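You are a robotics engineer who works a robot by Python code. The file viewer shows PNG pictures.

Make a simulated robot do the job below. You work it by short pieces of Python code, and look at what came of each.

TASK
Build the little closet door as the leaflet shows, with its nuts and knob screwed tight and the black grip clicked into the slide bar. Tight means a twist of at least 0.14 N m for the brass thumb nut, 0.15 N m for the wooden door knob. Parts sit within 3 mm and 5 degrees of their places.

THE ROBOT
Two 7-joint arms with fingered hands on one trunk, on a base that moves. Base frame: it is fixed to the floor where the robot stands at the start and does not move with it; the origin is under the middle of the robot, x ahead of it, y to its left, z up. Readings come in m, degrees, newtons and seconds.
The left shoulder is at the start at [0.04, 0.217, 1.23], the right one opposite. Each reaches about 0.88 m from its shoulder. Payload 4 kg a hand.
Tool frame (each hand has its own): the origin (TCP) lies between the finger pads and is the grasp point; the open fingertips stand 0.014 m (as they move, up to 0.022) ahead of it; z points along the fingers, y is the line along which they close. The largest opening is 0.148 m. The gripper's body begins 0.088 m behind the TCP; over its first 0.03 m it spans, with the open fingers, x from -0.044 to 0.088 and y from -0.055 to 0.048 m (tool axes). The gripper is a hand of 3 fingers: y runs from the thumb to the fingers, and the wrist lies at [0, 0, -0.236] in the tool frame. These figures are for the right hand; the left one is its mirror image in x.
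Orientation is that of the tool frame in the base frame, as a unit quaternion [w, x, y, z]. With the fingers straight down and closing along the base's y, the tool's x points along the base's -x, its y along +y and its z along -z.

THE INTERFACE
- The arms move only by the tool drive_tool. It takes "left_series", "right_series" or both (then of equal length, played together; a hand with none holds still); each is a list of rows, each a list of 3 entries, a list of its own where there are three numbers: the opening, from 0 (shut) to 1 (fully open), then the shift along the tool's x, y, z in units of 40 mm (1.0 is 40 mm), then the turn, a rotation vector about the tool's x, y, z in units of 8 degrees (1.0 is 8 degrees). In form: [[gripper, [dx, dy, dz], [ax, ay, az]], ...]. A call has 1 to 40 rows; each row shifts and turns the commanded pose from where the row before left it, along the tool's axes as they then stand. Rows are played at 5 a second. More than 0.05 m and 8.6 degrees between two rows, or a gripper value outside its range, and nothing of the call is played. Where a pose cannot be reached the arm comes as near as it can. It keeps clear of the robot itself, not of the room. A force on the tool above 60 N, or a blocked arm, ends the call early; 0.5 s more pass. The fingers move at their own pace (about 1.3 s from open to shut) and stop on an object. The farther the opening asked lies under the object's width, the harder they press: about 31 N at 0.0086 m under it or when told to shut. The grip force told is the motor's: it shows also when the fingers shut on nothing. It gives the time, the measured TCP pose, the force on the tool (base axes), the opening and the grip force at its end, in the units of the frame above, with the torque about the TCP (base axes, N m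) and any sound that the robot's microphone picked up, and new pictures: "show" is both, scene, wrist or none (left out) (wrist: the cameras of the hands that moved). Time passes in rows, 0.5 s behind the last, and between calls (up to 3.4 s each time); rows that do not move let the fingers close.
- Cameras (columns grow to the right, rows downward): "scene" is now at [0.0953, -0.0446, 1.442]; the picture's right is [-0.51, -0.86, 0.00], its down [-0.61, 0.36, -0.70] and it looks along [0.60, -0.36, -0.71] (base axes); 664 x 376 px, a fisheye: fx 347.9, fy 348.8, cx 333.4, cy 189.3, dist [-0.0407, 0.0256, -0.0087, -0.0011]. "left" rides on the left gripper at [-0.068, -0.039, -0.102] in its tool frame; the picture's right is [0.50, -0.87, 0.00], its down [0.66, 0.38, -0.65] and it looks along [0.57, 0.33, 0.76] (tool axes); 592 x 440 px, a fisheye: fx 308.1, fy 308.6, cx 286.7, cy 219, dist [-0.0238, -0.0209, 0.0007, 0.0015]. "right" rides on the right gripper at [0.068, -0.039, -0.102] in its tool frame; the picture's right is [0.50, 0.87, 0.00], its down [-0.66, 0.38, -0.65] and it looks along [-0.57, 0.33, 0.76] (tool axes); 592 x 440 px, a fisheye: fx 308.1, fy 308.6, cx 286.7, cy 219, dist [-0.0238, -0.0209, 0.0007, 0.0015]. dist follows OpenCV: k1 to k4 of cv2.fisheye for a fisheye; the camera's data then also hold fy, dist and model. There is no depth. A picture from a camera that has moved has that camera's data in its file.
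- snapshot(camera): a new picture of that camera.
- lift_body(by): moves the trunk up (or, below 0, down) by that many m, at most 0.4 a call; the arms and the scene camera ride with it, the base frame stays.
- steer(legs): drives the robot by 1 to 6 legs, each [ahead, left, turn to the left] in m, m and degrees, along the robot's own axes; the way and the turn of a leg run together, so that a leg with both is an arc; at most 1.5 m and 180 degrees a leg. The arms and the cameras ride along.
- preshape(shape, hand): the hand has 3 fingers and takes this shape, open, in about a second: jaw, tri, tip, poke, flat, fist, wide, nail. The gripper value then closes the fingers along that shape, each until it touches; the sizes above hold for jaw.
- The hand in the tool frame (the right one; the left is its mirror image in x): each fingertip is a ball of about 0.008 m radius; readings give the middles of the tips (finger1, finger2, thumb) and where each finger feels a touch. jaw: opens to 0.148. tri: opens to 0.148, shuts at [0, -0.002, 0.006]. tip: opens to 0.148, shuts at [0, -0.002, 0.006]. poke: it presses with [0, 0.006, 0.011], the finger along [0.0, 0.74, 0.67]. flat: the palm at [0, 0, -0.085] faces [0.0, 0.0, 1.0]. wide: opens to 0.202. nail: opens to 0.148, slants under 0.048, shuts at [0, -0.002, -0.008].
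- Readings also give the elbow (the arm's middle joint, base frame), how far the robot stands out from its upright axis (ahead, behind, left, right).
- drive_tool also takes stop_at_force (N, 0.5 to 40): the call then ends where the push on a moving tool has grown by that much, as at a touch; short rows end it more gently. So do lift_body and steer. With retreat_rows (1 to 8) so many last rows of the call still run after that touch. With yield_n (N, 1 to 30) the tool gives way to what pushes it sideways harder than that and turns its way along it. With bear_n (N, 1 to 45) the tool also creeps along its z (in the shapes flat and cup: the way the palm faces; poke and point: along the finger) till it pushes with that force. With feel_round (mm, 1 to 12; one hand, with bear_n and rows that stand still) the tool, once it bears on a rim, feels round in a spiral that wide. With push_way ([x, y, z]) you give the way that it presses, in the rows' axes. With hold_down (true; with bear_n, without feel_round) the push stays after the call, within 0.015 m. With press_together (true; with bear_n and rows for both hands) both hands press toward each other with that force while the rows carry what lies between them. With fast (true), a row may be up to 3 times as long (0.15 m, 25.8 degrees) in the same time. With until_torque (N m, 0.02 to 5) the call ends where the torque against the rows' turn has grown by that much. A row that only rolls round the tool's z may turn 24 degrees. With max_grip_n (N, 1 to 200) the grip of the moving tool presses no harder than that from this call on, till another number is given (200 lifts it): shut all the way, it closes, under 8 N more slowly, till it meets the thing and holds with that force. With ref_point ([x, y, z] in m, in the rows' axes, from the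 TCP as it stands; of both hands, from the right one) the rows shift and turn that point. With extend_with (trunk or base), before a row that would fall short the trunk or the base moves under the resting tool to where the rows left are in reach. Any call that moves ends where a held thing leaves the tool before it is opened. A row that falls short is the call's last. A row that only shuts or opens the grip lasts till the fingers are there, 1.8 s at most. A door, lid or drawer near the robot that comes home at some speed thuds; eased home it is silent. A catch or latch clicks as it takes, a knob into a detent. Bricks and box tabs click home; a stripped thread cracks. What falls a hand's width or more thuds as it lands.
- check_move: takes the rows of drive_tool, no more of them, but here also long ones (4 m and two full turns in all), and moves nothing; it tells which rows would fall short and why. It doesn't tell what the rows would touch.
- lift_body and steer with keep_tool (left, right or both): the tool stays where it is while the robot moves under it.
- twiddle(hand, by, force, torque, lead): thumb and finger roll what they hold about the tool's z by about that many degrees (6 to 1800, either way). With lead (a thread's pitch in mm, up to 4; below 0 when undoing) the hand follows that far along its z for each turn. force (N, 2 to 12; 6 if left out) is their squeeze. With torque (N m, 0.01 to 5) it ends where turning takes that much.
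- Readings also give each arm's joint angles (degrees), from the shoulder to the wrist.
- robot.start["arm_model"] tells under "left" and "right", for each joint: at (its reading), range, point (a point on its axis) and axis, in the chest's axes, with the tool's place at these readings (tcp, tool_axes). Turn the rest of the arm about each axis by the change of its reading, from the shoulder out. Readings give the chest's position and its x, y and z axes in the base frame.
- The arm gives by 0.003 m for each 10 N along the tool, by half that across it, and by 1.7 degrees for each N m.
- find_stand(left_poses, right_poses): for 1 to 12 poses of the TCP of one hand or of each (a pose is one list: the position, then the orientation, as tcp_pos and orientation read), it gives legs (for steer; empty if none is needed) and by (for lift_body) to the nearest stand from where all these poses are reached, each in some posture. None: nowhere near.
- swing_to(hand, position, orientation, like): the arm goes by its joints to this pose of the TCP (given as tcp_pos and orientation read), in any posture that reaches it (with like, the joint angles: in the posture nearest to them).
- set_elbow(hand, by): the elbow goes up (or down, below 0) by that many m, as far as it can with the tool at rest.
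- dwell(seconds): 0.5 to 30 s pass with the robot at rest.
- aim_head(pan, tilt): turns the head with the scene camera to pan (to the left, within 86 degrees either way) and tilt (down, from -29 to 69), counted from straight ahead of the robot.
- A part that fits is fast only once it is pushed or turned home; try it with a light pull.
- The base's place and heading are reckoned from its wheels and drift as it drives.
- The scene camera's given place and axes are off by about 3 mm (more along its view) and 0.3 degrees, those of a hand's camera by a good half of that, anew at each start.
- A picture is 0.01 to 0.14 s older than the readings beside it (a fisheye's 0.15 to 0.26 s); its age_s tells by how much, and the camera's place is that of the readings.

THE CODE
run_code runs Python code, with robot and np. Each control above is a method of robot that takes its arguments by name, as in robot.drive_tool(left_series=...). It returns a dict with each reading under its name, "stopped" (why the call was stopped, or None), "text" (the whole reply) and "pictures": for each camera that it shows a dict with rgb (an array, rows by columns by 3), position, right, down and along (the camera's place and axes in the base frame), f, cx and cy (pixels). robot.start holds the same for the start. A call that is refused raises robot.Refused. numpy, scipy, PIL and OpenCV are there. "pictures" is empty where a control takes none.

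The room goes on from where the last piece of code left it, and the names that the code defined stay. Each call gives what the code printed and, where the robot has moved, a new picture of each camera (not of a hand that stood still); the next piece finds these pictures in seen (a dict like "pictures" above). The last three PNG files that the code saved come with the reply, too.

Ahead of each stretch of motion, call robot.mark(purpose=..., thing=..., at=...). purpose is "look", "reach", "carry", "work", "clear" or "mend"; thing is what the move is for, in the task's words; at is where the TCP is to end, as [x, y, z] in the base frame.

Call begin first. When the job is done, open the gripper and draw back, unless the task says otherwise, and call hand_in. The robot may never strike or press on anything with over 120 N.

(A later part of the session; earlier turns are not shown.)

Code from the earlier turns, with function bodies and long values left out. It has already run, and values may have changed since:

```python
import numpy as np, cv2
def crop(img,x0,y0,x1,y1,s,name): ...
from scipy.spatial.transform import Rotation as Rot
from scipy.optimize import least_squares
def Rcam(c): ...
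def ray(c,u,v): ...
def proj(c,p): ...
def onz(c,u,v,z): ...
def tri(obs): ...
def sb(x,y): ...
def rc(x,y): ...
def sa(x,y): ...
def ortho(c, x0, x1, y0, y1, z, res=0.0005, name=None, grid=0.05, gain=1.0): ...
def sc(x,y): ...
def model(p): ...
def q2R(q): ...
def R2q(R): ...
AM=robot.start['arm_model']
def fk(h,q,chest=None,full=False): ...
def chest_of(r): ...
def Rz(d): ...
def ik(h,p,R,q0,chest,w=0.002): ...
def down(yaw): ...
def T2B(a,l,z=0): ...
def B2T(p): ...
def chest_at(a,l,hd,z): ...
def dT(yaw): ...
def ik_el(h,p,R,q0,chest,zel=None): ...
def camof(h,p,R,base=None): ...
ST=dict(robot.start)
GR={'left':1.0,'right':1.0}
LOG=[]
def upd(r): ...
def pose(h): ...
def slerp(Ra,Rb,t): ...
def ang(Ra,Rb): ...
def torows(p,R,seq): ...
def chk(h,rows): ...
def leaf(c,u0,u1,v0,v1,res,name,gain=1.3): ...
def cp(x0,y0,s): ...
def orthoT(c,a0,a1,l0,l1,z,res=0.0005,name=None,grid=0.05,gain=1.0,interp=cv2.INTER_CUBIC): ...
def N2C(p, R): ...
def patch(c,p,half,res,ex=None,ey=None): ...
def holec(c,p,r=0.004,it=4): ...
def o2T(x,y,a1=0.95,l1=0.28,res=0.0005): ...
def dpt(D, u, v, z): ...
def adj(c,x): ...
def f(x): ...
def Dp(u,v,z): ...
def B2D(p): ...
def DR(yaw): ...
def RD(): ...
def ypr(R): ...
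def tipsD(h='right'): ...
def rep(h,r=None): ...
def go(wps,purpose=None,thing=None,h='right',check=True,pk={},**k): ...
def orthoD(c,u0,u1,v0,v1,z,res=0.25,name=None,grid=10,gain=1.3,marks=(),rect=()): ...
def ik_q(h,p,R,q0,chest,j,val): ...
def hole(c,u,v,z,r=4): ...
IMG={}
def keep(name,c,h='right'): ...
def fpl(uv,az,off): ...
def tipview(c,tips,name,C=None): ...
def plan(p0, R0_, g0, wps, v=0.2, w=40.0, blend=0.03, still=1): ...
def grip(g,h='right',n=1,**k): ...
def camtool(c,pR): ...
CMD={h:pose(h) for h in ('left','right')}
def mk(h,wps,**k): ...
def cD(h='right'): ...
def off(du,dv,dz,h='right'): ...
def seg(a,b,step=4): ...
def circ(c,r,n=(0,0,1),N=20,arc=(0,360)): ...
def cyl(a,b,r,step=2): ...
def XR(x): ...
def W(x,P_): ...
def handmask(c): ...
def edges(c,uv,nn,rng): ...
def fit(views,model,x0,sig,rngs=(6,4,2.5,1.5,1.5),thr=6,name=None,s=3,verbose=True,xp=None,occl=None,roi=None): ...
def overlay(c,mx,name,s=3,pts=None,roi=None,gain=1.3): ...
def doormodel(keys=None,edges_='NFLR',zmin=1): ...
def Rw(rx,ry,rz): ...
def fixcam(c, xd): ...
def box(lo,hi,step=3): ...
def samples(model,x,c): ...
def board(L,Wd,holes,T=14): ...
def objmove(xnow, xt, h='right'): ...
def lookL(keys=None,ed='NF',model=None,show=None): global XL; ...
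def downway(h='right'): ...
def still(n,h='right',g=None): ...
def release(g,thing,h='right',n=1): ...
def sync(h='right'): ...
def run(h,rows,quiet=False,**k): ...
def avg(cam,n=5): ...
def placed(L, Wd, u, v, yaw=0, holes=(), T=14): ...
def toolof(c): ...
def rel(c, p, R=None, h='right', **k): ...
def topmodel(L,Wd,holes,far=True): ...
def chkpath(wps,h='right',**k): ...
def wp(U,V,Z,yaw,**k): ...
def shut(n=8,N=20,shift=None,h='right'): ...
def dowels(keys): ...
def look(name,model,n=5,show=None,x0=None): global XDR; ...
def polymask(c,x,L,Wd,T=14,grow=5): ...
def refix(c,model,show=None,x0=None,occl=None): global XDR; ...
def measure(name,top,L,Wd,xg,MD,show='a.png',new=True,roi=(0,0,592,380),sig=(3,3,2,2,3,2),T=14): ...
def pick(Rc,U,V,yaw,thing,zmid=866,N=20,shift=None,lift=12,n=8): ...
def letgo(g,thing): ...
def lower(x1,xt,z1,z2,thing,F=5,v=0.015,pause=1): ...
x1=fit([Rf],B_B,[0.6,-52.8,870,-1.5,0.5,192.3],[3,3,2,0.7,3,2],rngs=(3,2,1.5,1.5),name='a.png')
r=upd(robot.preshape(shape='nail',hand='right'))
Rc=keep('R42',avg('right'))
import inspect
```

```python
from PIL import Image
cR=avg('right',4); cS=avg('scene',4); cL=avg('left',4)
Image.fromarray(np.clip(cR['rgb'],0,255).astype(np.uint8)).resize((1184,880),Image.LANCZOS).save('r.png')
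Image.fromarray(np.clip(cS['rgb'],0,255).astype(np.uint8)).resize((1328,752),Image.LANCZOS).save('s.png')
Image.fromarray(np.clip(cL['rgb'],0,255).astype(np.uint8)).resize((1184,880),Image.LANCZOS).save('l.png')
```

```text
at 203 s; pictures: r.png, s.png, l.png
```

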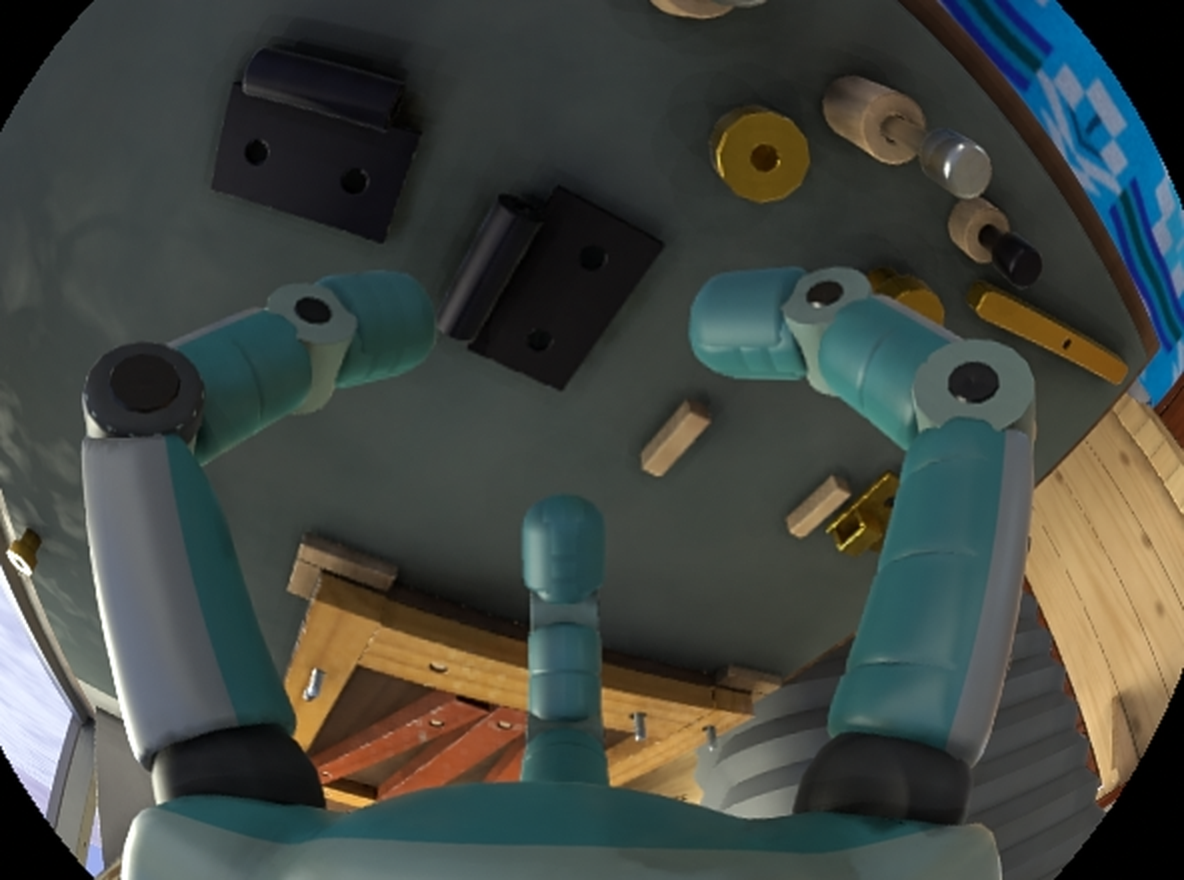

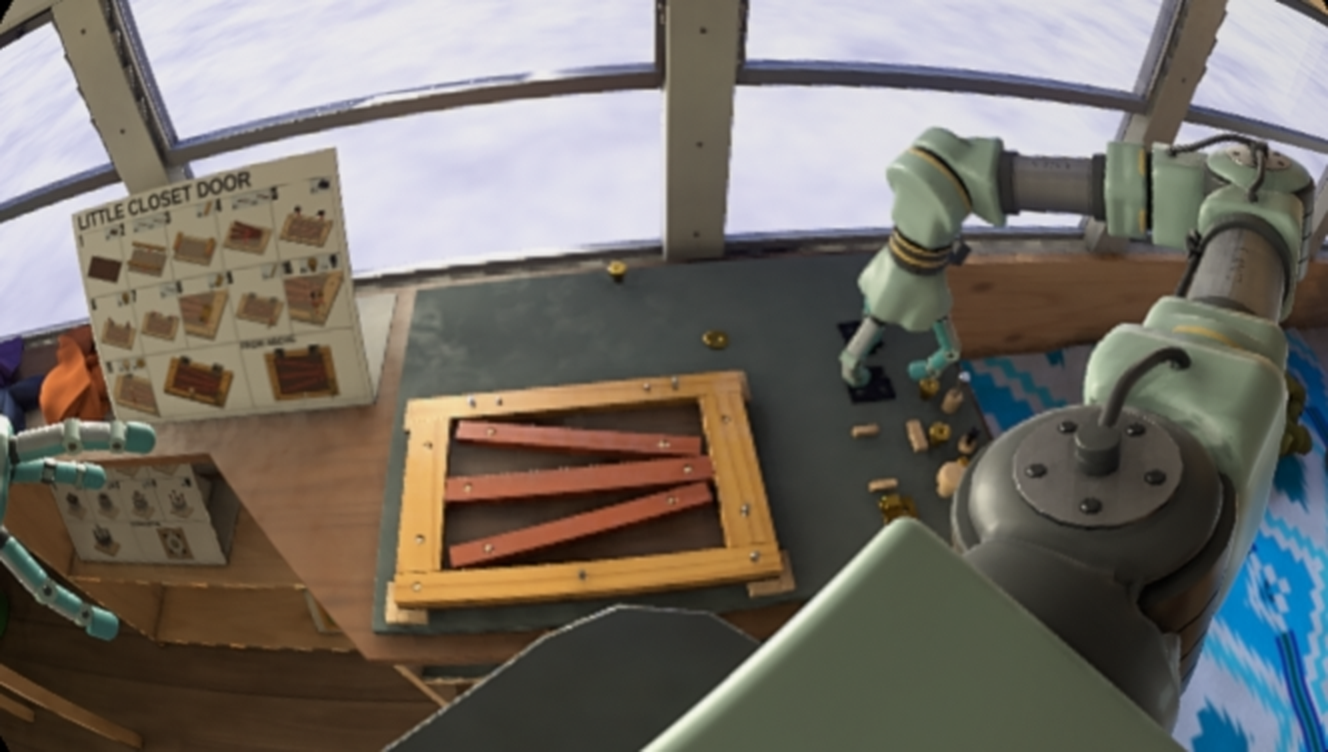

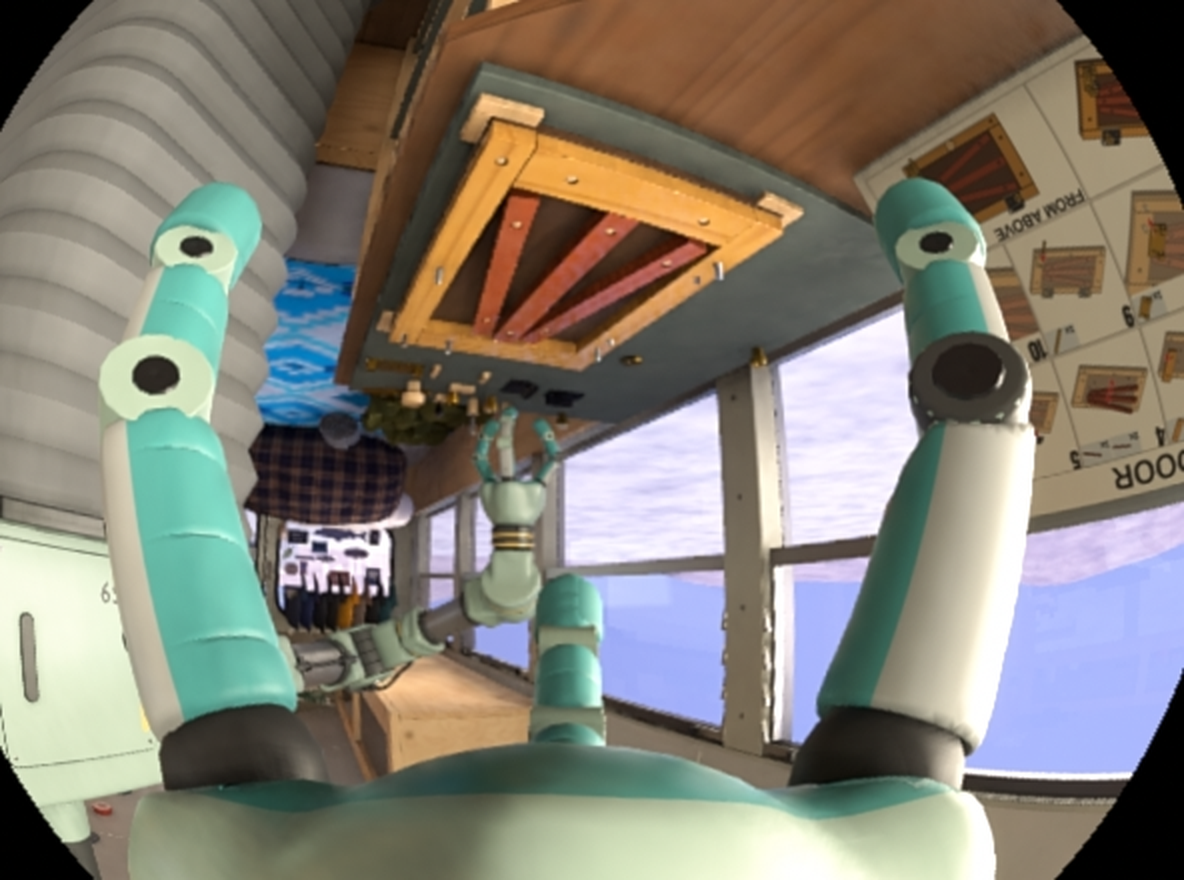

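```python
pt,Rt=toolof(cR)
def onplane_tool(c,px,n,d):
    pt,Rt=toolof(c); o=Rt.T@(c['position']-pt)*1000; r=Rt.T@ray(c,*px); return o+r*(d-o@n)/(r@n)
e1=np.array([.866,.5,0]); n1=np.array([.5,-.866,0]); eT=np.array([0,-1,0.]); nT=np.array([1.,0,0])
for hw in (8,10,12):
  for nm,px,e,n in [('f1 dist',(824,292),e1,n1),('f1 mid',(973,382),e1,n1),('th dist',(310,309),eT,nT),('th mid',(144,383),eT,nT)]:
    p=onplane_tool(cR,np.array(px)/2-.25,n,hw); print(hw,nm,'rad %.1f z %.1f'%(p@e,p[2]))
last=None
for r in LOG:
    if 'right_fingertips' in r:
        t=(np.array(r['right_fingertips'])*1000).round(0)
        if last is None or np.abs(t-last).max()>2.5:
            print('%.0f'%r['time'],t.tolist(),'gap %.1f gf %.1f'%(r['right_finger_gap']*1000,r['right_grasp_force'])); last=t
print(AM['right']['range'])
print(list(IMG.keys()))
```

```text
8 f1 dist rad 56.9 z -11.7
8 f1 mid rad 68.1 z -44.9
8 th dist rad 53.0 z -13.8
8 th mid rad 68.4 z -44.8
10 f1 dist rad 56.4 z -14.7
10 f1 mid rad 67.2 z -46.8
10 th dist rad 52.5 z -16.6
10 th mid rad 67.3 z -46.6
12 f1 dist rad 55.9 z -17.7
12 f1 mid rad 66.3 z -48.7
12 th dist rad 52.0 z -19.4
12 th mid rad 66.3 z -48.4
5 [[71.0, 40.0, 7.0], [-72.0, 41.0, 6.0], [0.0, -81.0, 7.0]] gap 148.2 gf 0.0
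23 [[28.0, 16.0, 4.0], [-27.0, 17.0, 4.0], [0.0, -40.0, 5.0]] gap 59.2 gf 10.0
24 [[30.0, 18.0, 6.0], [-30.0, 18.0, 6.0], [0.0, -36.0, 6.0]] gap 55.7 gf 0.1
28 [[6.0, 10.0, -1.0], [-5.0, 11.0, -0.0], [-1.0, -28.0, 5.0]] gap 33.1 gf 24.9
30 [[7.0, 12.0, -1.0], [-7.0, 11.0, -0.0], [-0.0, -32.0, 6.0]] gap 39.1 gf 0.0
31 [[32.0, 20.0, 6.0], [-32.0, 18.0, 6.0], [1.0, -37.0, 7.0]] gap 58.5 gf 0.0
33 [[21.0, 13.0, 6.0], [-21.0, 14.0, 4.0], [-0.0, -29.0, 7.0]] gap 38.8 gf 2.3
35 [[14.0, 14.0, 3.0], [-14.0, 14.0, 3.0], [-0.0, -29.0, 7.0]] gap 38.1 gf 7.1
37 [[22.0, 13.0, 6.0], [-21.0, 13.0, 6.0], [0.0, -26.0, 6.0]] gap 35.0 gf 0.0
39 [[34.0, 19.0, 6.0], [-34.0, 19.0, 6.0], [0.0, -39.0, 6.0]] gap 61.8 gf 0.0
43 [[13.0, 12.0, 2.0], [-9.0, 11.0, 3.0], [-0.0, -28.0, 6.0]] gap 34.8 gf 20.4
45 [[8.0, 10.0, -1.0], [-5.0, 11.0, 0.0], [-0.0, -28.0, 6.0]] gap 32.5 gf 20.2
55 [[30.0, 17.0, 6.0], [-30.0, 18.0, 6.0], [-0.0, -35.0, 6.0]] gap 52.8 gf 0.0
58 [[5.0, 4.0, 6.0], [-6.0, 3.0, 5.0], [-0.0, -4.0, 4.0]] gap 0.0 gf 31.1
66 [[33.0, 19.0, 6.0], [-30.0, 18.0, 5.0], [-0.0, -37.0, 6.0]] gap 56.1 gf 0.1
70 [[19.0, 11.0, 6.0], [-21.0, 12.0, 7.0], [0.0, -32.0, 6.0]] gap 37.3 gf 0.1
71 [[3.0, 8.0, 2.0], [-7.0, 10.0, 1.0], [0.0, -30.0, 6.0]] gap 33.4 gf 19.9
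84 [[33.0, 18.0, 6.0], [-30.0, 17.0, 5.0], [-0.0, -35.0, 6.0]] gap 55.2 gf 0.0
89 [[38.0, 22.0, 6.0], [-38.0, 22.0, 6.0], [0.0, -44.0, 6.0]] gap 71.5 gf 0.1
98 [[12.0, 16.0, 0.0], [-13.0, 16.0, 1.0], [-1.0, -38.0, 6.0]] gap 49.4 gf 20.1
111 [[44.0, 20.0, 5.0], [-42.0, 21.0, 6.0], [1.0, -41.0, 6.0]] gap 72.3 gf 0.1
115 [[40.0, 22.0, 5.0], [-38.0, 22.0, 6.0], [-1.0, -45.0, 6.0]] gap 73.8 gf 0.0
120 [[13.0, 17.0, 1.0], [-11.0, 17.0, 2.0], [-0.0, -37.0, 6.0]] gap 48.1 gf 20.4
132 [[34.0, 20.0, 6.0], [-34.0, 22.0, 7.0], [-0.0, -41.0, 7.0]] gap 65.2 gf 0.0
137 [[28.0, 16.0, 6.0], [-28.0, 16.0, 6.0], [-0.0, -32.0, 6.0]] gap 47.6 gf 0.1
142 [[8.0, 8.0, 1.0], [-6.0, 8.0, 2.0], [0.0, -26.0, 6.0]] gap 29.6 gf 19.8
152 [[28.0, 16.0, 6.0], [-28.0, 16.0, 6.0], [0.0, -32.0, 6.0]] gap 49.1 gf 0.1
154 [[26.0, 14.0, 7.0], [-26.0, 15.0, 7.0], [0.0, -29.0, 6.0]] gap 43.3 gf 0.0
159 [[5.0, 8.0, 2.0], [-7.0, 8.0, 0.0], [0.0, -22.0, 6.0]] gap 25.4 gf 20.0
168 [[10.0, 9.0, 3.0], [-13.0, 9.0, 2.0], [0.0, -26.0, 6.0]] gap 32.3 gf 0.0
172 [[26.0, 15.0, 6.0], [-26.0, 14.0, 6.0], [-0.0, -30.0, 6.0]] gap 44.0 gf 0.1
185 [[8.0, 8.0, 2.0], [-4.0, 8.0, 2.0], [-0.0, -23.0, 6.0]] gap 24.1 gf 19.4
196 [[19.0, 11.0, 4.0], [-19.0, 12.0, 5.0], [0.0, -27.0, 6.0]] gap 36.1 gf 0.0
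199 [[24.0, 13.0, 6.0], [-23.0, 13.0, 6.0], [1.0, -26.0, 5.0]] gap 36.3 gf 0.0
200 [[70.0, 41.0, 6.0], [-70.0, 41.0, 7.0], [0.0, -80.0, 7.0]] gap 140.5 gf 0.1
202 [[32.0, 18.0, -2.0], [-32.0, 18.0, -2.0], [0.0, -37.0, -2.0]] gap 58.6 gf 0.0
[[-66.0, 170.0], [-23.0, 147.0], [-147.0, 147.0], [2.0, 144.0], [-164.0, 164.0], [-164.0, 164.0], [-172.0, 172.0]]
['R4', 'R5', 'R6', 'R7', 'R8', 'R9', 'R10', 'R11', 'R12', 'R13', 'R14', 'R15', 'R16', 'R17', 'R18', 'R19', 'R20', 'R21', 'R22', 'R23', 'R24', 'R25', 'R26', 'R27', 'R28', 'R29', 'R126', 'R31', 'R32', 'R33', 'R130', 'R35', 'R36', 'R37', 'R38', 'R39', 'R40', 'R41', 'R42']
at 203 s; pictures: none, as the robot has not moved
```

```python
def hingem(L=55.,y0=-14.5,y1=18.,T=3.,ky=24.,kz=6.2,kr=6.2,kl=40.,hr=3.4):
    return [seg((-L/2,y0,T),(L/2,y0,T),2),seg((-L/2,y0,T),(-L/2,y1,T),2),seg((L/2,y0,T),(L/2,y1,T),2),seg((kl/2,y1,T),(L/2,y1,T),2),seg((-kl/2,y1,T),(-L/2,y1,T),2),
            circ((-15,0,T),hr),circ((15,0,T),hr),cyl((-kl/2,ky,kz),(kl/2,ky,kz),kr),circ((kl/2,ky,kz),kr,(1,0,0)),circ((-kl/2,ky,kz),kr,(1,0,0))]
cR=avg('right',10)
HM=hingem()
overlay(cR,[(HM,[335.2,90.5,832,0,0,0]),(HM,[339.7,171.5,832,0,0,-84.5])],'a.png',roi=(90,10,350,210),gain=2.2)
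im=cv2.resize(cR['rgb'][10:210,90:350],None,fx=5,fy=5,interpolation=cv2.INTER_CUBIC)
Image.fromarray(np.clip(255*(np.clip(im,0,255)/110.)**0.7,0,255).astype(np.uint8)).save('b.png')
```

```text
at 203 s; pictures: a.png, b.png
```

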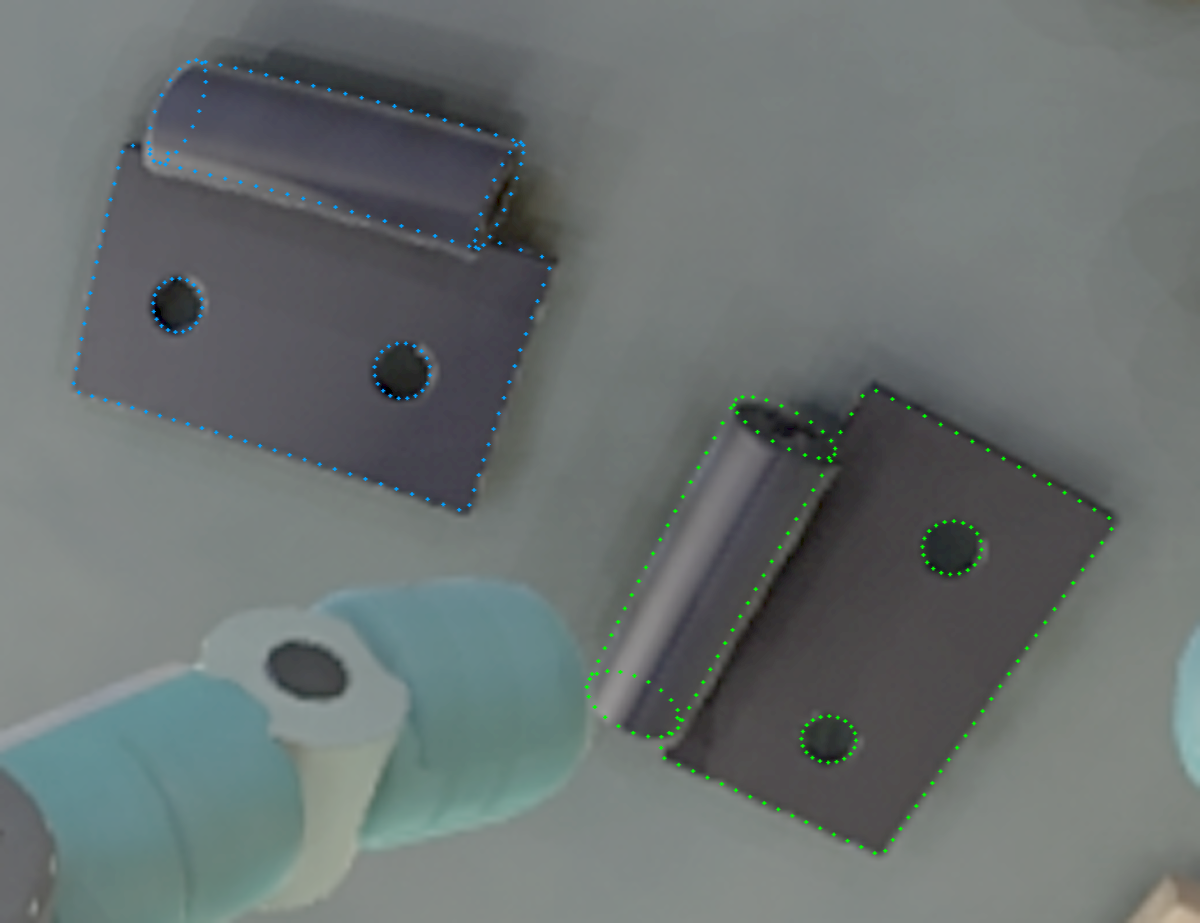

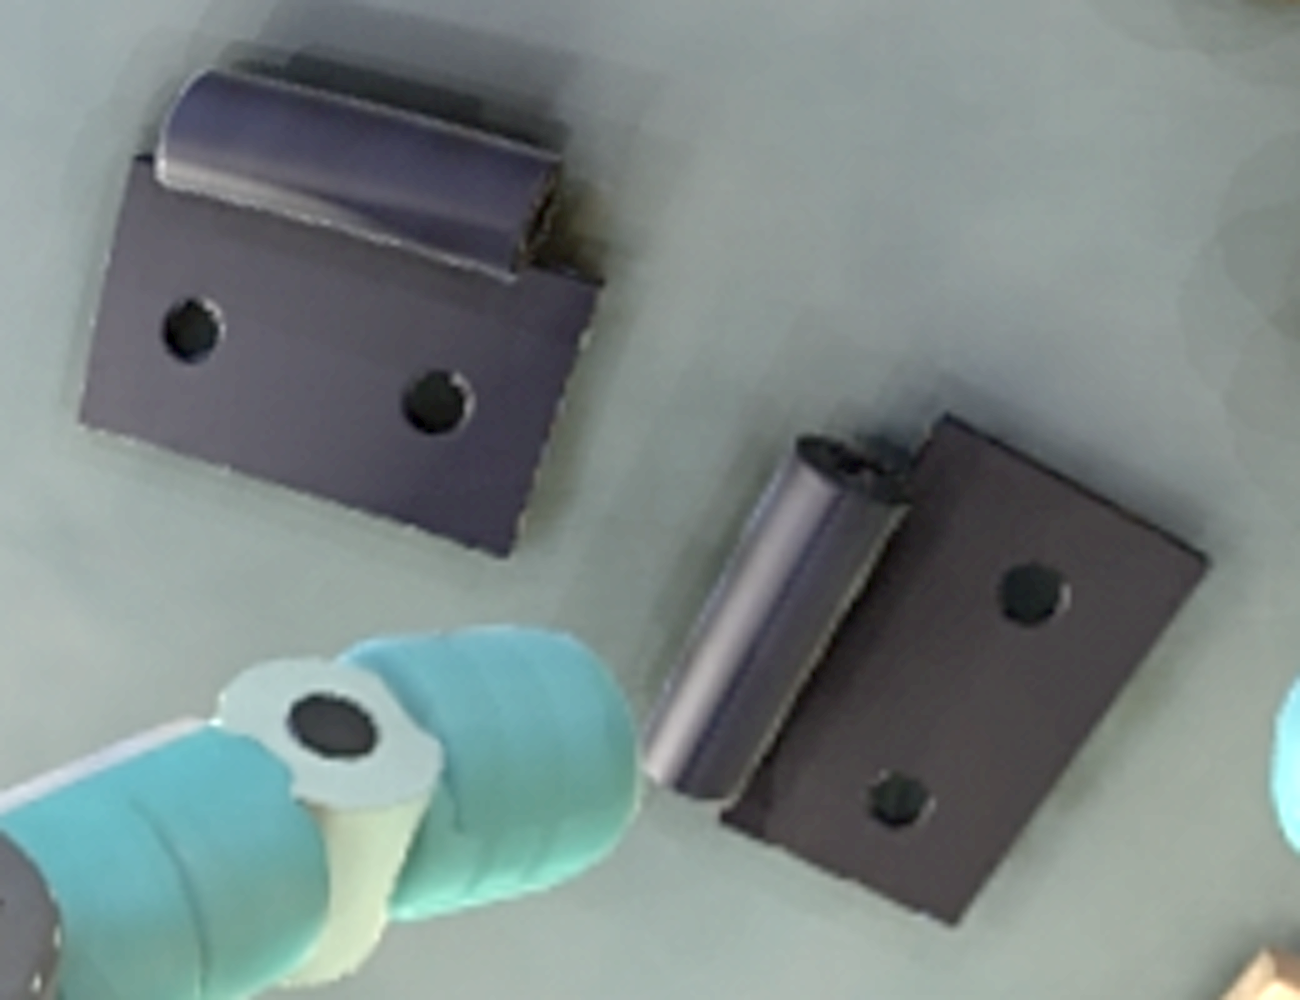

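```python
def fitp(items,par0,sig,rngs=(4,3,2,1.5),thr=3):
    # items: function par -> list of (camera, model, pose); lengths must keep their sample counts (resampled by index)
    par=np.array(par0,float); sig=np.array(sig,float)
    def pts(par,ref=None):
        out=[]
        for k,(c,m,x) in enumerate(items(par)):
            x=np.array(x,float); Pm,Tm,Id=samples(m,x,c)
            if ref is not None:
                P2=[]
                for i in np.unique(ref[k]):
                    n=(ref[k]==i).sum(); a=Pm[Id==i]
                    P2.append(a if len(a)==n else np.array([np.interp(np.linspace(0,1,n),np.linspace(0,1,len(a)),a[:,j]) for j in range(3)]).T)
                Pm=np.concatenate(P2)
            out.append((c,x,Pm,Tm,Id))
        return out
    for rng in rngs:
        D=[];ref=[]
        for c,x,Pm,Tm,Id in pts(par):
            uv=proj(c,W(x,Pm)); t=proj(c,W(x,Pm+0.3*Tm))-uv; t/=np.linalg.norm(t,axis=1)[:,None]; nn=np.c_[-t[:,1],t[:,0]]
            d,g=edges(c,uv,nn,rng); ok=g>thr; D.append((uv+d[:,None]*nn,nn,ok*np.clip(g/12,0.3,1))); ref.append(Id)
        def res(p): return np.concatenate([((proj(c,W(x,Pm))-e)*nn).sum(1)*w for (c,x,Pm,_,_),(e,nn,w) in zip(pts(p,ref),D)])
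        for it in range(2):
            wt=1/np.sqrt(1+(res(par)/(rng/4))**2)
            so=least_squares(lambda p:np.r_[res(p)*wt/0.6,(p-par0)/sig],par,diff_step=None,x_scale=sig); par=so.x
    return par,np.sqrt(np.diag(np.linalg.inv(so.jac.T@so.jac)))
def hm2(p):
    L,y0,y1,ky,kz,kr=p; T=3.;kl=39.9
    return [seg((-L/2,y0,T),(L/2,y0,T),2),seg((-L/2,y0,T),(-L/2,y1,T),2),seg((L/2,y0,T),(L/2,y1,T),2),seg((kl/2+1,y1,T),(L/2,y1,T),2),circ((-15,0,T),3.3),circ((15,0,T),3.3),cyl((-kl/2,ky,kz),(kl/2,ky,kz),kr)]
it=lambda p:[(cR,hm2(p[:6]),[p[6],p[7],832,0,0,p[8]]),(cR,hm2(p[:6]),[p[9],p[10],832,0,0,p[11]])]
par,sd=fitp(it,np.array([55.5,-14.7,18,23.6,6.5,6.7,335.3,90.4,0,339.7,171.3,-84.5]),[1,1,1,1,1,1,1,1,2,1,1,2])
print(par.round(2),sd.round(2))
overlay(cR,[(m,x) for _,m,x in it(par)],'a.png',roi=(90,10,350,210),gain=2.2)
crop(cR,340,0,580,200,5,'b.png') if False else Image.fromarray(np.clip(cv2.resize(cR['rgb'][0:220,320:580],None,fx=5,fy=5,interpolation=cv2.INTER_CUBIC)*1.3,0,255).astype(np.uint8)).save('b.png')
```

```text
[ 56.04 -14.64  18.08  23.48   6.12   6.81 335.52  90.5   -0.05 339.48 171.49 -84.98] [0.12 0.09 0.21 0.14 0.6  0.05 0.07 0.08 0.17 0.08 0.07 0.17]
at 203 s; pictures: a.png, b.png
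```

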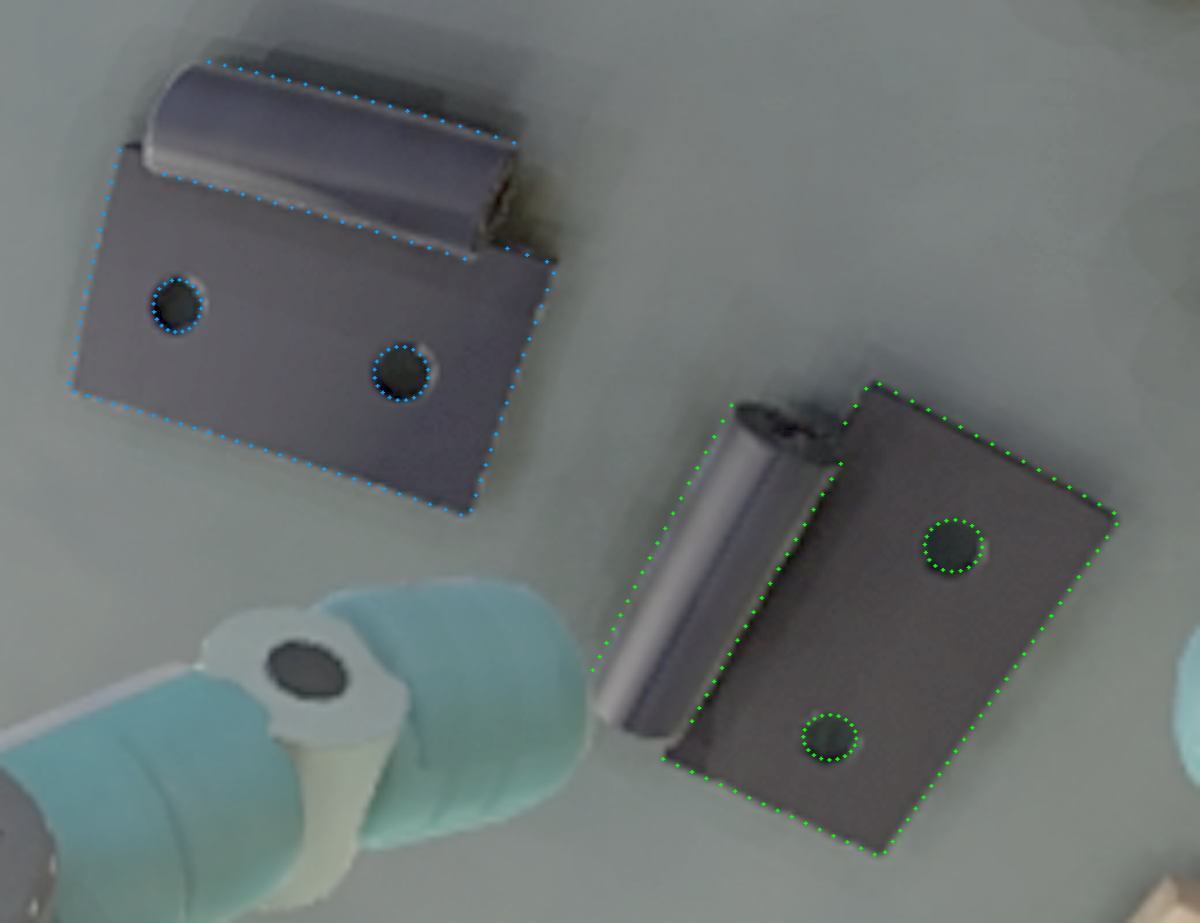

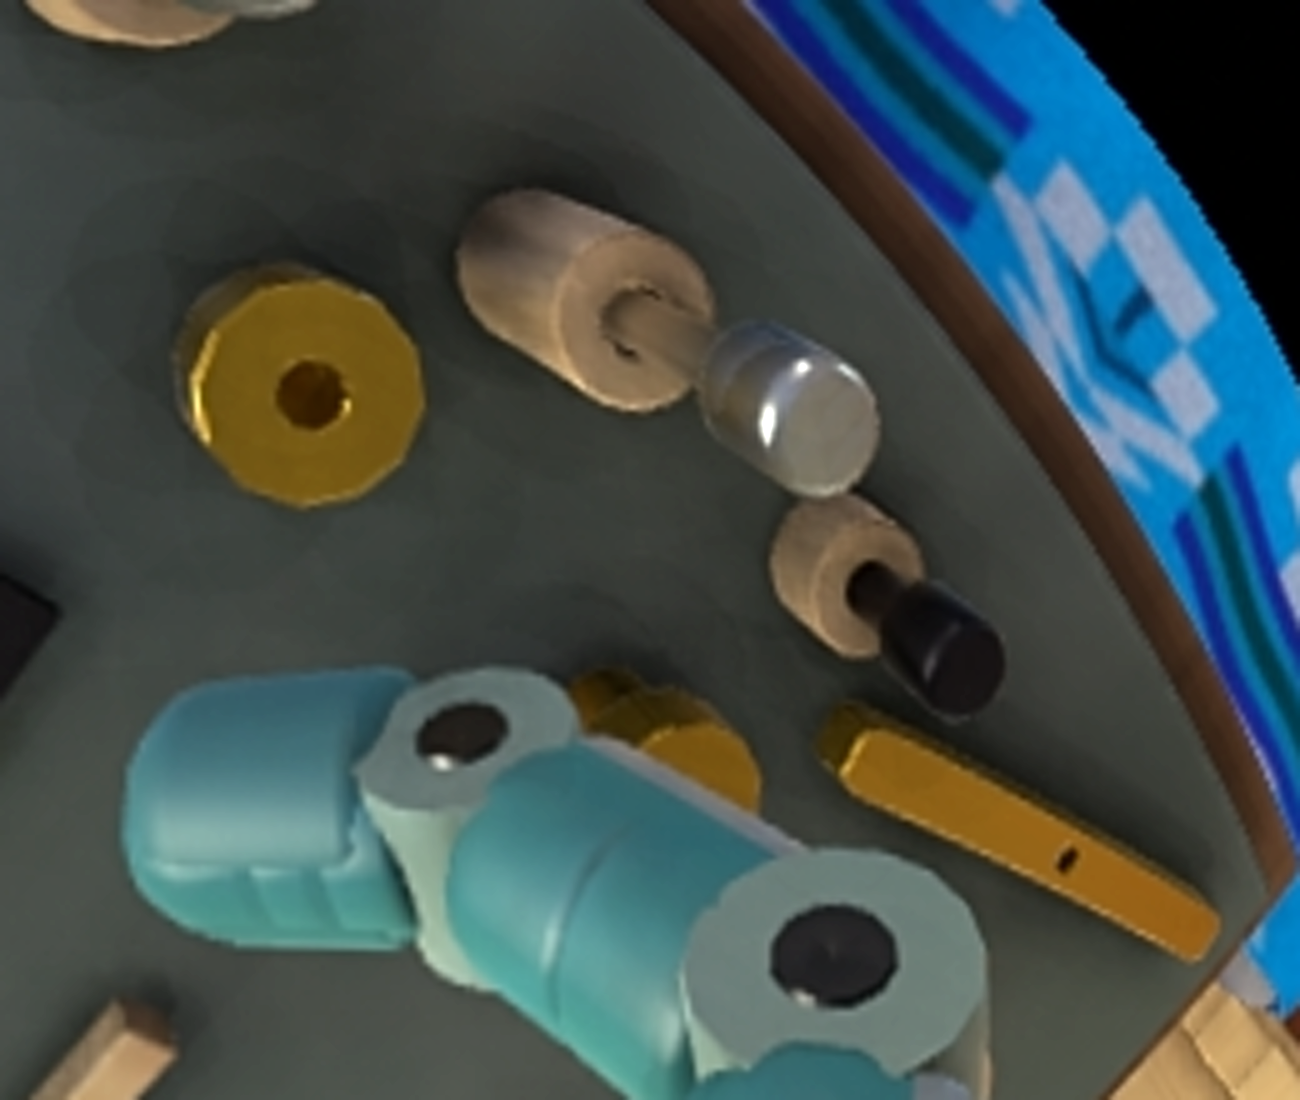

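```python
def px(a,b,x0=320,y0=0,s=5): return (x0+(a+.5)/s-.5,y0+(b+.5)/s-.5)
def vline(c,uv0,pxl):
    # height at which the ray passes the vertical through uv0
    o=B2D(c['position']); d=RD().T@ray(c,*pxl); t=((np.array(uv0)-o[:2])@d[:2])/(d[:2]@d[:2]); p=o+t*d; return p
b=B2D(onz(cR,*px(535,265),.832)); print('holder2 base',b)
print('top',vline(cR,b[:2],px(635,320)),'headbot',vline(cR,b[:2],px(762,385)),'headtop',vline(cR,b[:2],px(825,430)))
print('holder1 edge',[B2D(onz(cR,*px(a,bb),z)).round(1) for a,bb,z in[(150,45,.862),(30,0,.862),(230,15,.862),(270,15,.895)]])
for z in (.850,.854,.858): print('nut',B2D(onz(cR,*px(310,392),z)).round(1),np.linalg.norm(onz(cR,*px(196,385),z)-onz(cR,*px(425,395),z))*1000)
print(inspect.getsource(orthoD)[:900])
for k in ['R39','R40','R41']: print(k,B2D(IMG[k][0]['position']))
p0=CMD['right']
for nm,w in [('A pick',wp(368,174,836,185)),('B pick',wp(335.5,118,836,270)),('L place',wp(-95,133,858,270)),('R place',wp(95,133,858,270))]:
    q,e1_,e2_=ik_el('right',w['p'],w['R'],ST['right_joint angles'],chest_of(ST)); print(nm,q.round(),round(e1_*1000,1),round(e2_,1))
chkpath([wp(368,174,880,185),wp(368,174,836,185),wp(368,174,900,185),wp(95,133,900,230),wp(-95,133,900,270),wp(-95,133,858,270)])
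```

```text
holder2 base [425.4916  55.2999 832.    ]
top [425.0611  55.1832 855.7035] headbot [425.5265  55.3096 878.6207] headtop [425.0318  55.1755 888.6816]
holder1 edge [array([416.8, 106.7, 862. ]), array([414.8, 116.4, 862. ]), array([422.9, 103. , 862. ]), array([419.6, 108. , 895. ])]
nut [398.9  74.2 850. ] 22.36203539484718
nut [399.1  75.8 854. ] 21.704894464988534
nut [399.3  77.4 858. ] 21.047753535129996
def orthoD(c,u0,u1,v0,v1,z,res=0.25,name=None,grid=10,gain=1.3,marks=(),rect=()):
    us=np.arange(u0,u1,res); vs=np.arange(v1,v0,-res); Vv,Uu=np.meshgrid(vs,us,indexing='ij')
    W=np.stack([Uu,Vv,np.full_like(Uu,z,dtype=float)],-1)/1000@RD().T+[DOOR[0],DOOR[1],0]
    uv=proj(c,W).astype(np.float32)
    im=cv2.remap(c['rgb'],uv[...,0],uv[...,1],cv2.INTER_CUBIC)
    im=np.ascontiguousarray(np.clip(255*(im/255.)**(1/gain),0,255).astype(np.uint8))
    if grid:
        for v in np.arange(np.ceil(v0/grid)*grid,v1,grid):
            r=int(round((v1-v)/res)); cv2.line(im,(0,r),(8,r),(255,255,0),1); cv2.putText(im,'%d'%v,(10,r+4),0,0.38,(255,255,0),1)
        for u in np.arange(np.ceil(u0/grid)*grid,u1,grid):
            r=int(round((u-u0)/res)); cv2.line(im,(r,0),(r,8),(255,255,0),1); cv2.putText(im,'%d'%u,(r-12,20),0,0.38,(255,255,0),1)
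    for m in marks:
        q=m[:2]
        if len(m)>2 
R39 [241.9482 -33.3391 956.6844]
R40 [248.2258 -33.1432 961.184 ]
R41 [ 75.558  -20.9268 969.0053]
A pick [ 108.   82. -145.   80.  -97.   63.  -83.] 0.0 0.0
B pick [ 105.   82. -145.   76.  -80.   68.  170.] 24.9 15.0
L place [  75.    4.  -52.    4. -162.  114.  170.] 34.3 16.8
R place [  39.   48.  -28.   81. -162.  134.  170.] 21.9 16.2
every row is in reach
at 203 s; pictures: scene
```

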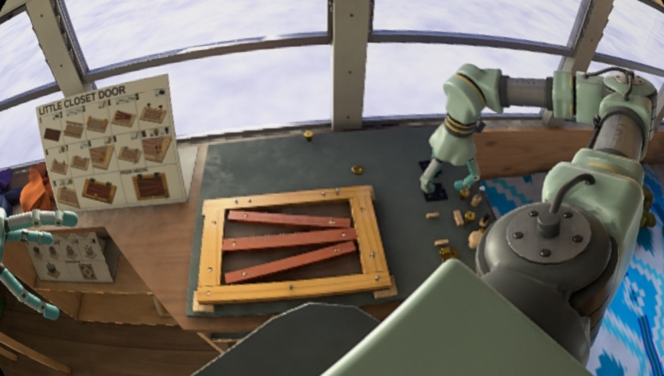

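```python
HM=hingem(56,-14.6,18,3,23.5,6.6,6.8,40,3.3)
xA=np.array([339.5,171.5,832,0,0,-85.]); xB=np.array([335.5,90.5,832,0,0,0.])
def hgrasp(x,z,k=5.3):
    p=np.array(x[:3])+XR(x)@np.array([0,23.5+k,0]); return wp(p[0],p[1],z,x[5]+270)
w=hgrasp(xA,878); w['g']=0.24; w2=hgrasp(xA,853); w2['v']=0.06
r=go([w,w2],'reach','hinge leaf',pk=dict(w=50,blend=0.008,still=3))
cR=keep('R43',avg('right',5))
xA1=fit(cR,HM,xA,[2,2,1.5,.3,.3,2],rngs=(8,6,4,3,2,1.5),thr=4,name='a.png',roi=(100,20,500,380)); print(B2D(toolof(cR)[0]),tipsD())
```

```text
Traceback (most recent call last):
  File "code104", line 6, in <module>
    r=go([w,w2],'reach','hinge leaf',pk=dict(w=50,blend=0.008,still=3))
  File "code22", line 27, in go
    return run(h,rows,**k)
  File "code46", line 8, in run
    r=_run0(h,rows,quiet,**k)
  File "code34", line 9, in run
    r=upd(robot.drive_tool(**{h+'_series':part},**k)); GR[h]=part[-1][0]
          ~~~~~~~~~~~~~~~~^^^^^^^^^^^^^^^^^^^^^^^^^^
Refused: row 2 steps farther than a row can; nothing moved
at 203 s; pictures: scene
```

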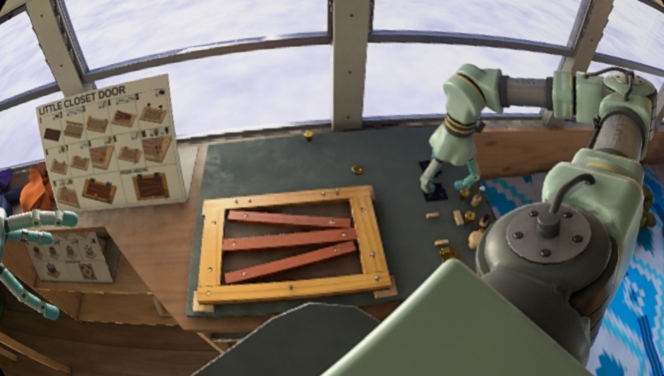

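```python
r=go([w,w2],'reach','hinge leaf',pk=dict(w=41,blend=0.008,still=3))
cR=keep('R43',avg('right',5))
xA1=fit(cR,HM,xA,[2,2,1.5,.3,.3,2],rngs=(8,6,4,3,2,1.5),thr=4,name='a.png',roi=(100,20,500,380)); print(B2D(toolof(cR)[0]),tipsD())
```

```text
right t=206.3 D=[369.4 173.9 852.3] yaw=-175.08 lean=[-0.23 -0.04] gap=34.6 gf=0.0 Fuvz=[-0.6 -0.2 -0.1] Muvz=[ 0.    0.02 -0.01] q=[54, 87, -79, 83, -110, 76, -85] elz=1.21
   tips [[21.9, 13.2, -7.9], [-21.7, 13.9, -8.1], [0.1, -26.0, -8.3]]
  | right_mean force: [0.08, -0.27, -0.28]
fit [338.17 173.33 831.26  -0.09   0.11 -84.96] sd [0.06 0.11 0.23 0.28 0.27 0.18] n 117 med 0.15
[369.7721 173.005  850.9809] [[380.7056 196.8856 860.1392]
 [385.141  153.5062 860.3527]
 [343.5203 171.8062 860.7034]]
at 206 s; pictures: scene, right, a.png
```

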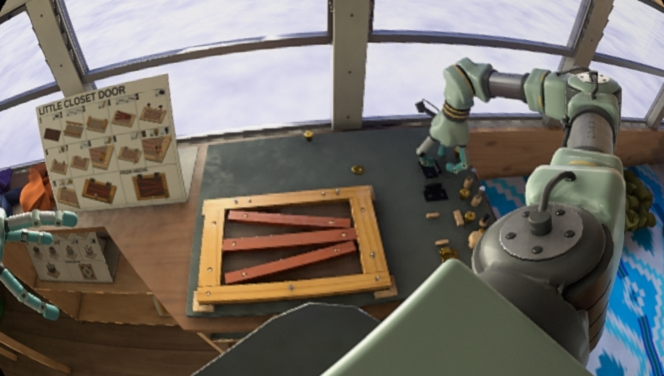

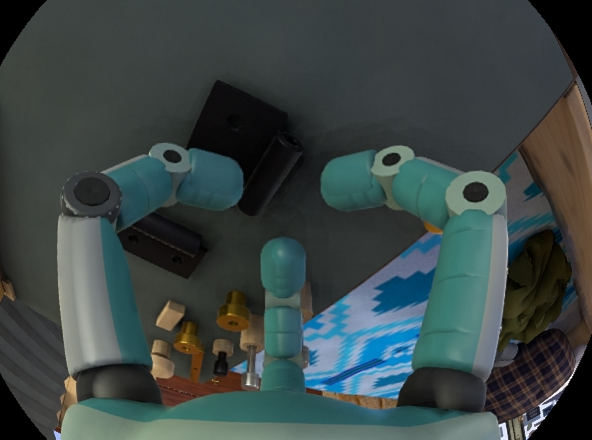

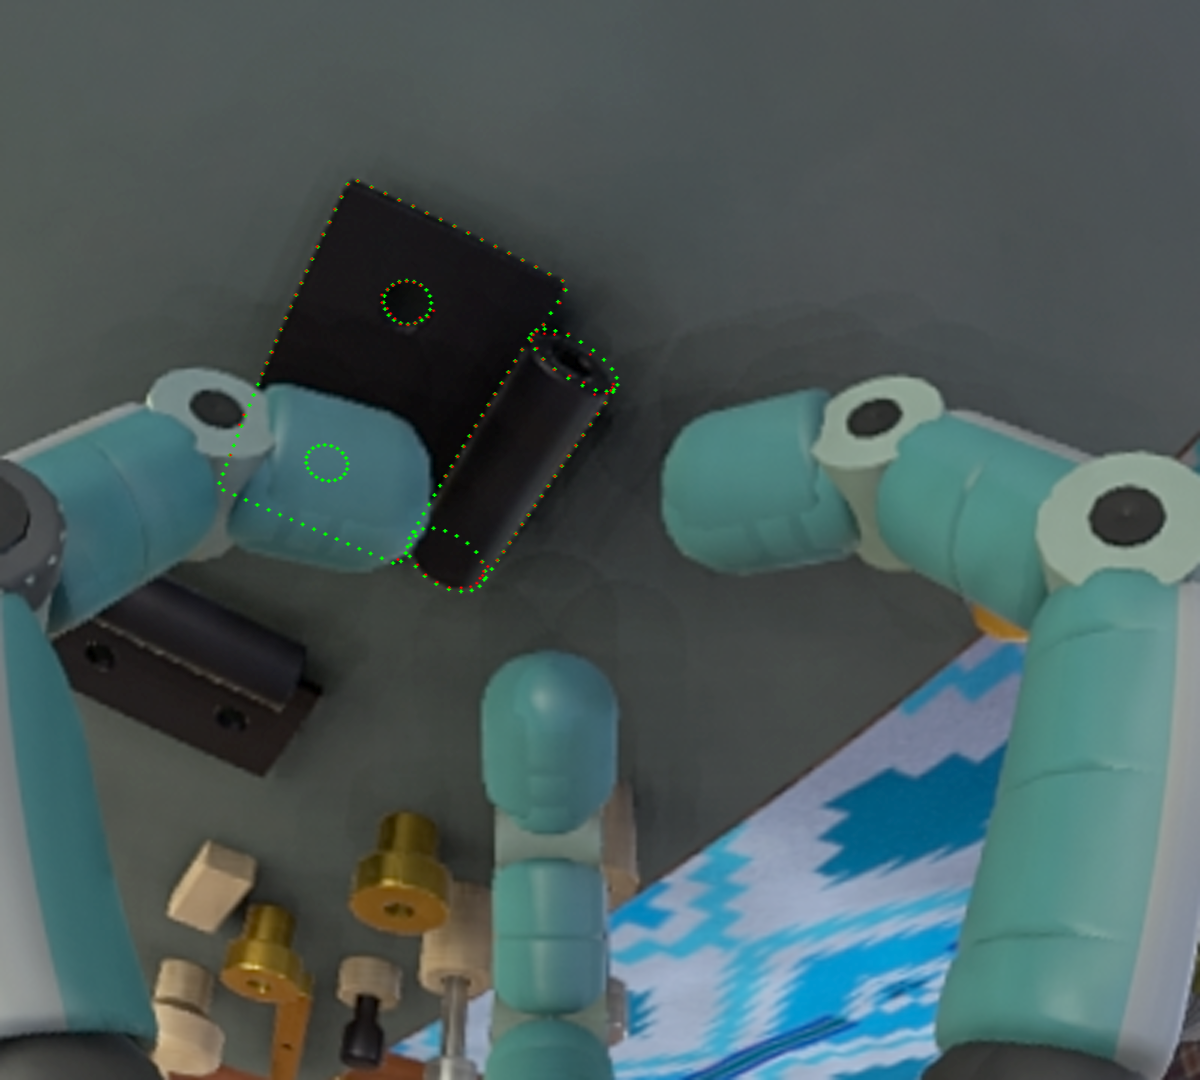

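```python
wa=hgrasp(xA1,843); wb=hgrasp(xA1,831)
r=go([rel(cR,wa['p'],wa['R'],v=0.03),rel(cR,wb['p'],wb['R'],v=0.012)],'reach','hinge leaf',pk=dict(blend=0.002,still=0),stop_at_force=2.5)
print(tipsD())
```

```text
right t=208.3 D=[364.8 176.2 835.2] yaw=-175.08 lean=[-0.23 -0.04] gap=35.0 gf=0.0 Fuvz=[-1.5 -0.6  1.7] Muvz=[-0.02  0.06  0.03] q=[52, 85, -80, 81, -109, 74, -85] elz=1.20
   tips [[21.9, 13.2, -7.9], [-21.7, 13.9, -8.1], [0.1, -26.0, -8.3]]
  | right_touch: [-, -, [-0.0004, -0.0253, -0.0009]]
[[376.1318 199.1396 843.0392]
 [380.5672 155.7602 843.2527]
 [338.9465 174.0602 843.6034]]
at 208 s; pictures: scene, right
```

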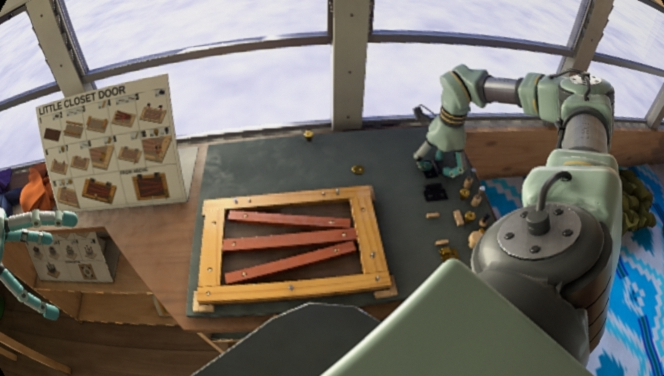

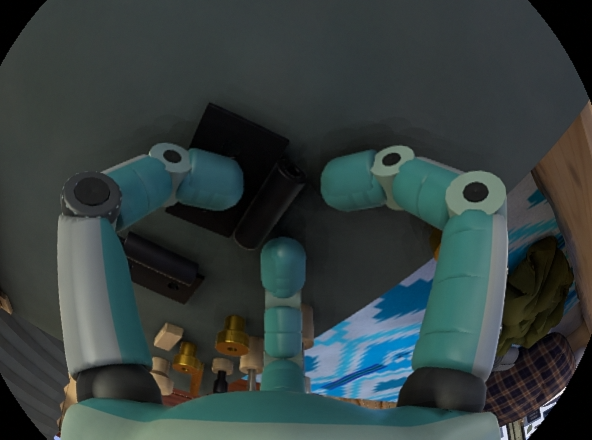

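```python
def intool(c,x):
    pt,Rt=toolof(c); return Rt.T@(W(np.array(x,float),np.zeros(3))-pt)*1000, Rt.T@RD()@XR(x)
def fromtool(c,rel_):
    pt,Rt=toolof(c) if isinstance(c,dict) else c; p=B2D(pt+Rt@rel_[0]/1000); e=Rot.from_matrix(RD().T@Rt@rel_[1]).as_euler('ZYX',degrees=True); return np.r_[p,e[::-1]]
robot.mark(purpose='reach',thing='hinge leaf',at=[float(x) for x in CMD['right'][0]])
r=run('right',still(6,g=0.0),max_grip_n=8)
cR=keep('R44',avg('right',5))
xA2=fit(cR,HM,xA1,[3,3,2,3,2,3],rngs=(8,6,4,3,2,1.5),thr=4,name='a.png',roi=(140,60,400,320)); print(intool(cR,xA2)[0])
```

```text
right t=210.3 D=[365.2 176.  835.1] yaw=-175.08 lean=[-0.25  0.07] gap=9.1 gf=8.1 Fuvz=[0.1 0.1 3.1] Muvz=[-0.03  0.01  0.01] q=[52, 85, -80, 81, -109, 74, -85] elz=1.20
   tips [[6.9, 5.0, -7.9], [-6.1, 5.1, -8.2], [-0.3, -18.5, -8.8]]
  | right_mean force: [-0.19, -0.06, 3.28]
  | right_touch: [[0.0029, 0.0016, -0.0036], [-0.0037, 0.0026, -0.0035], [0.0006, -0.0128, -0.0056]]
fit [336.37 174.31 831.5   -1.65  -0.59 -85.11] sd [0.08 0.24 0.39 0.6  0.33 0.2 ] n 91 med 0.24
[ -0.1782 -31.0432   2.5713]
at 210 s; pictures: scene, right, a.png
```

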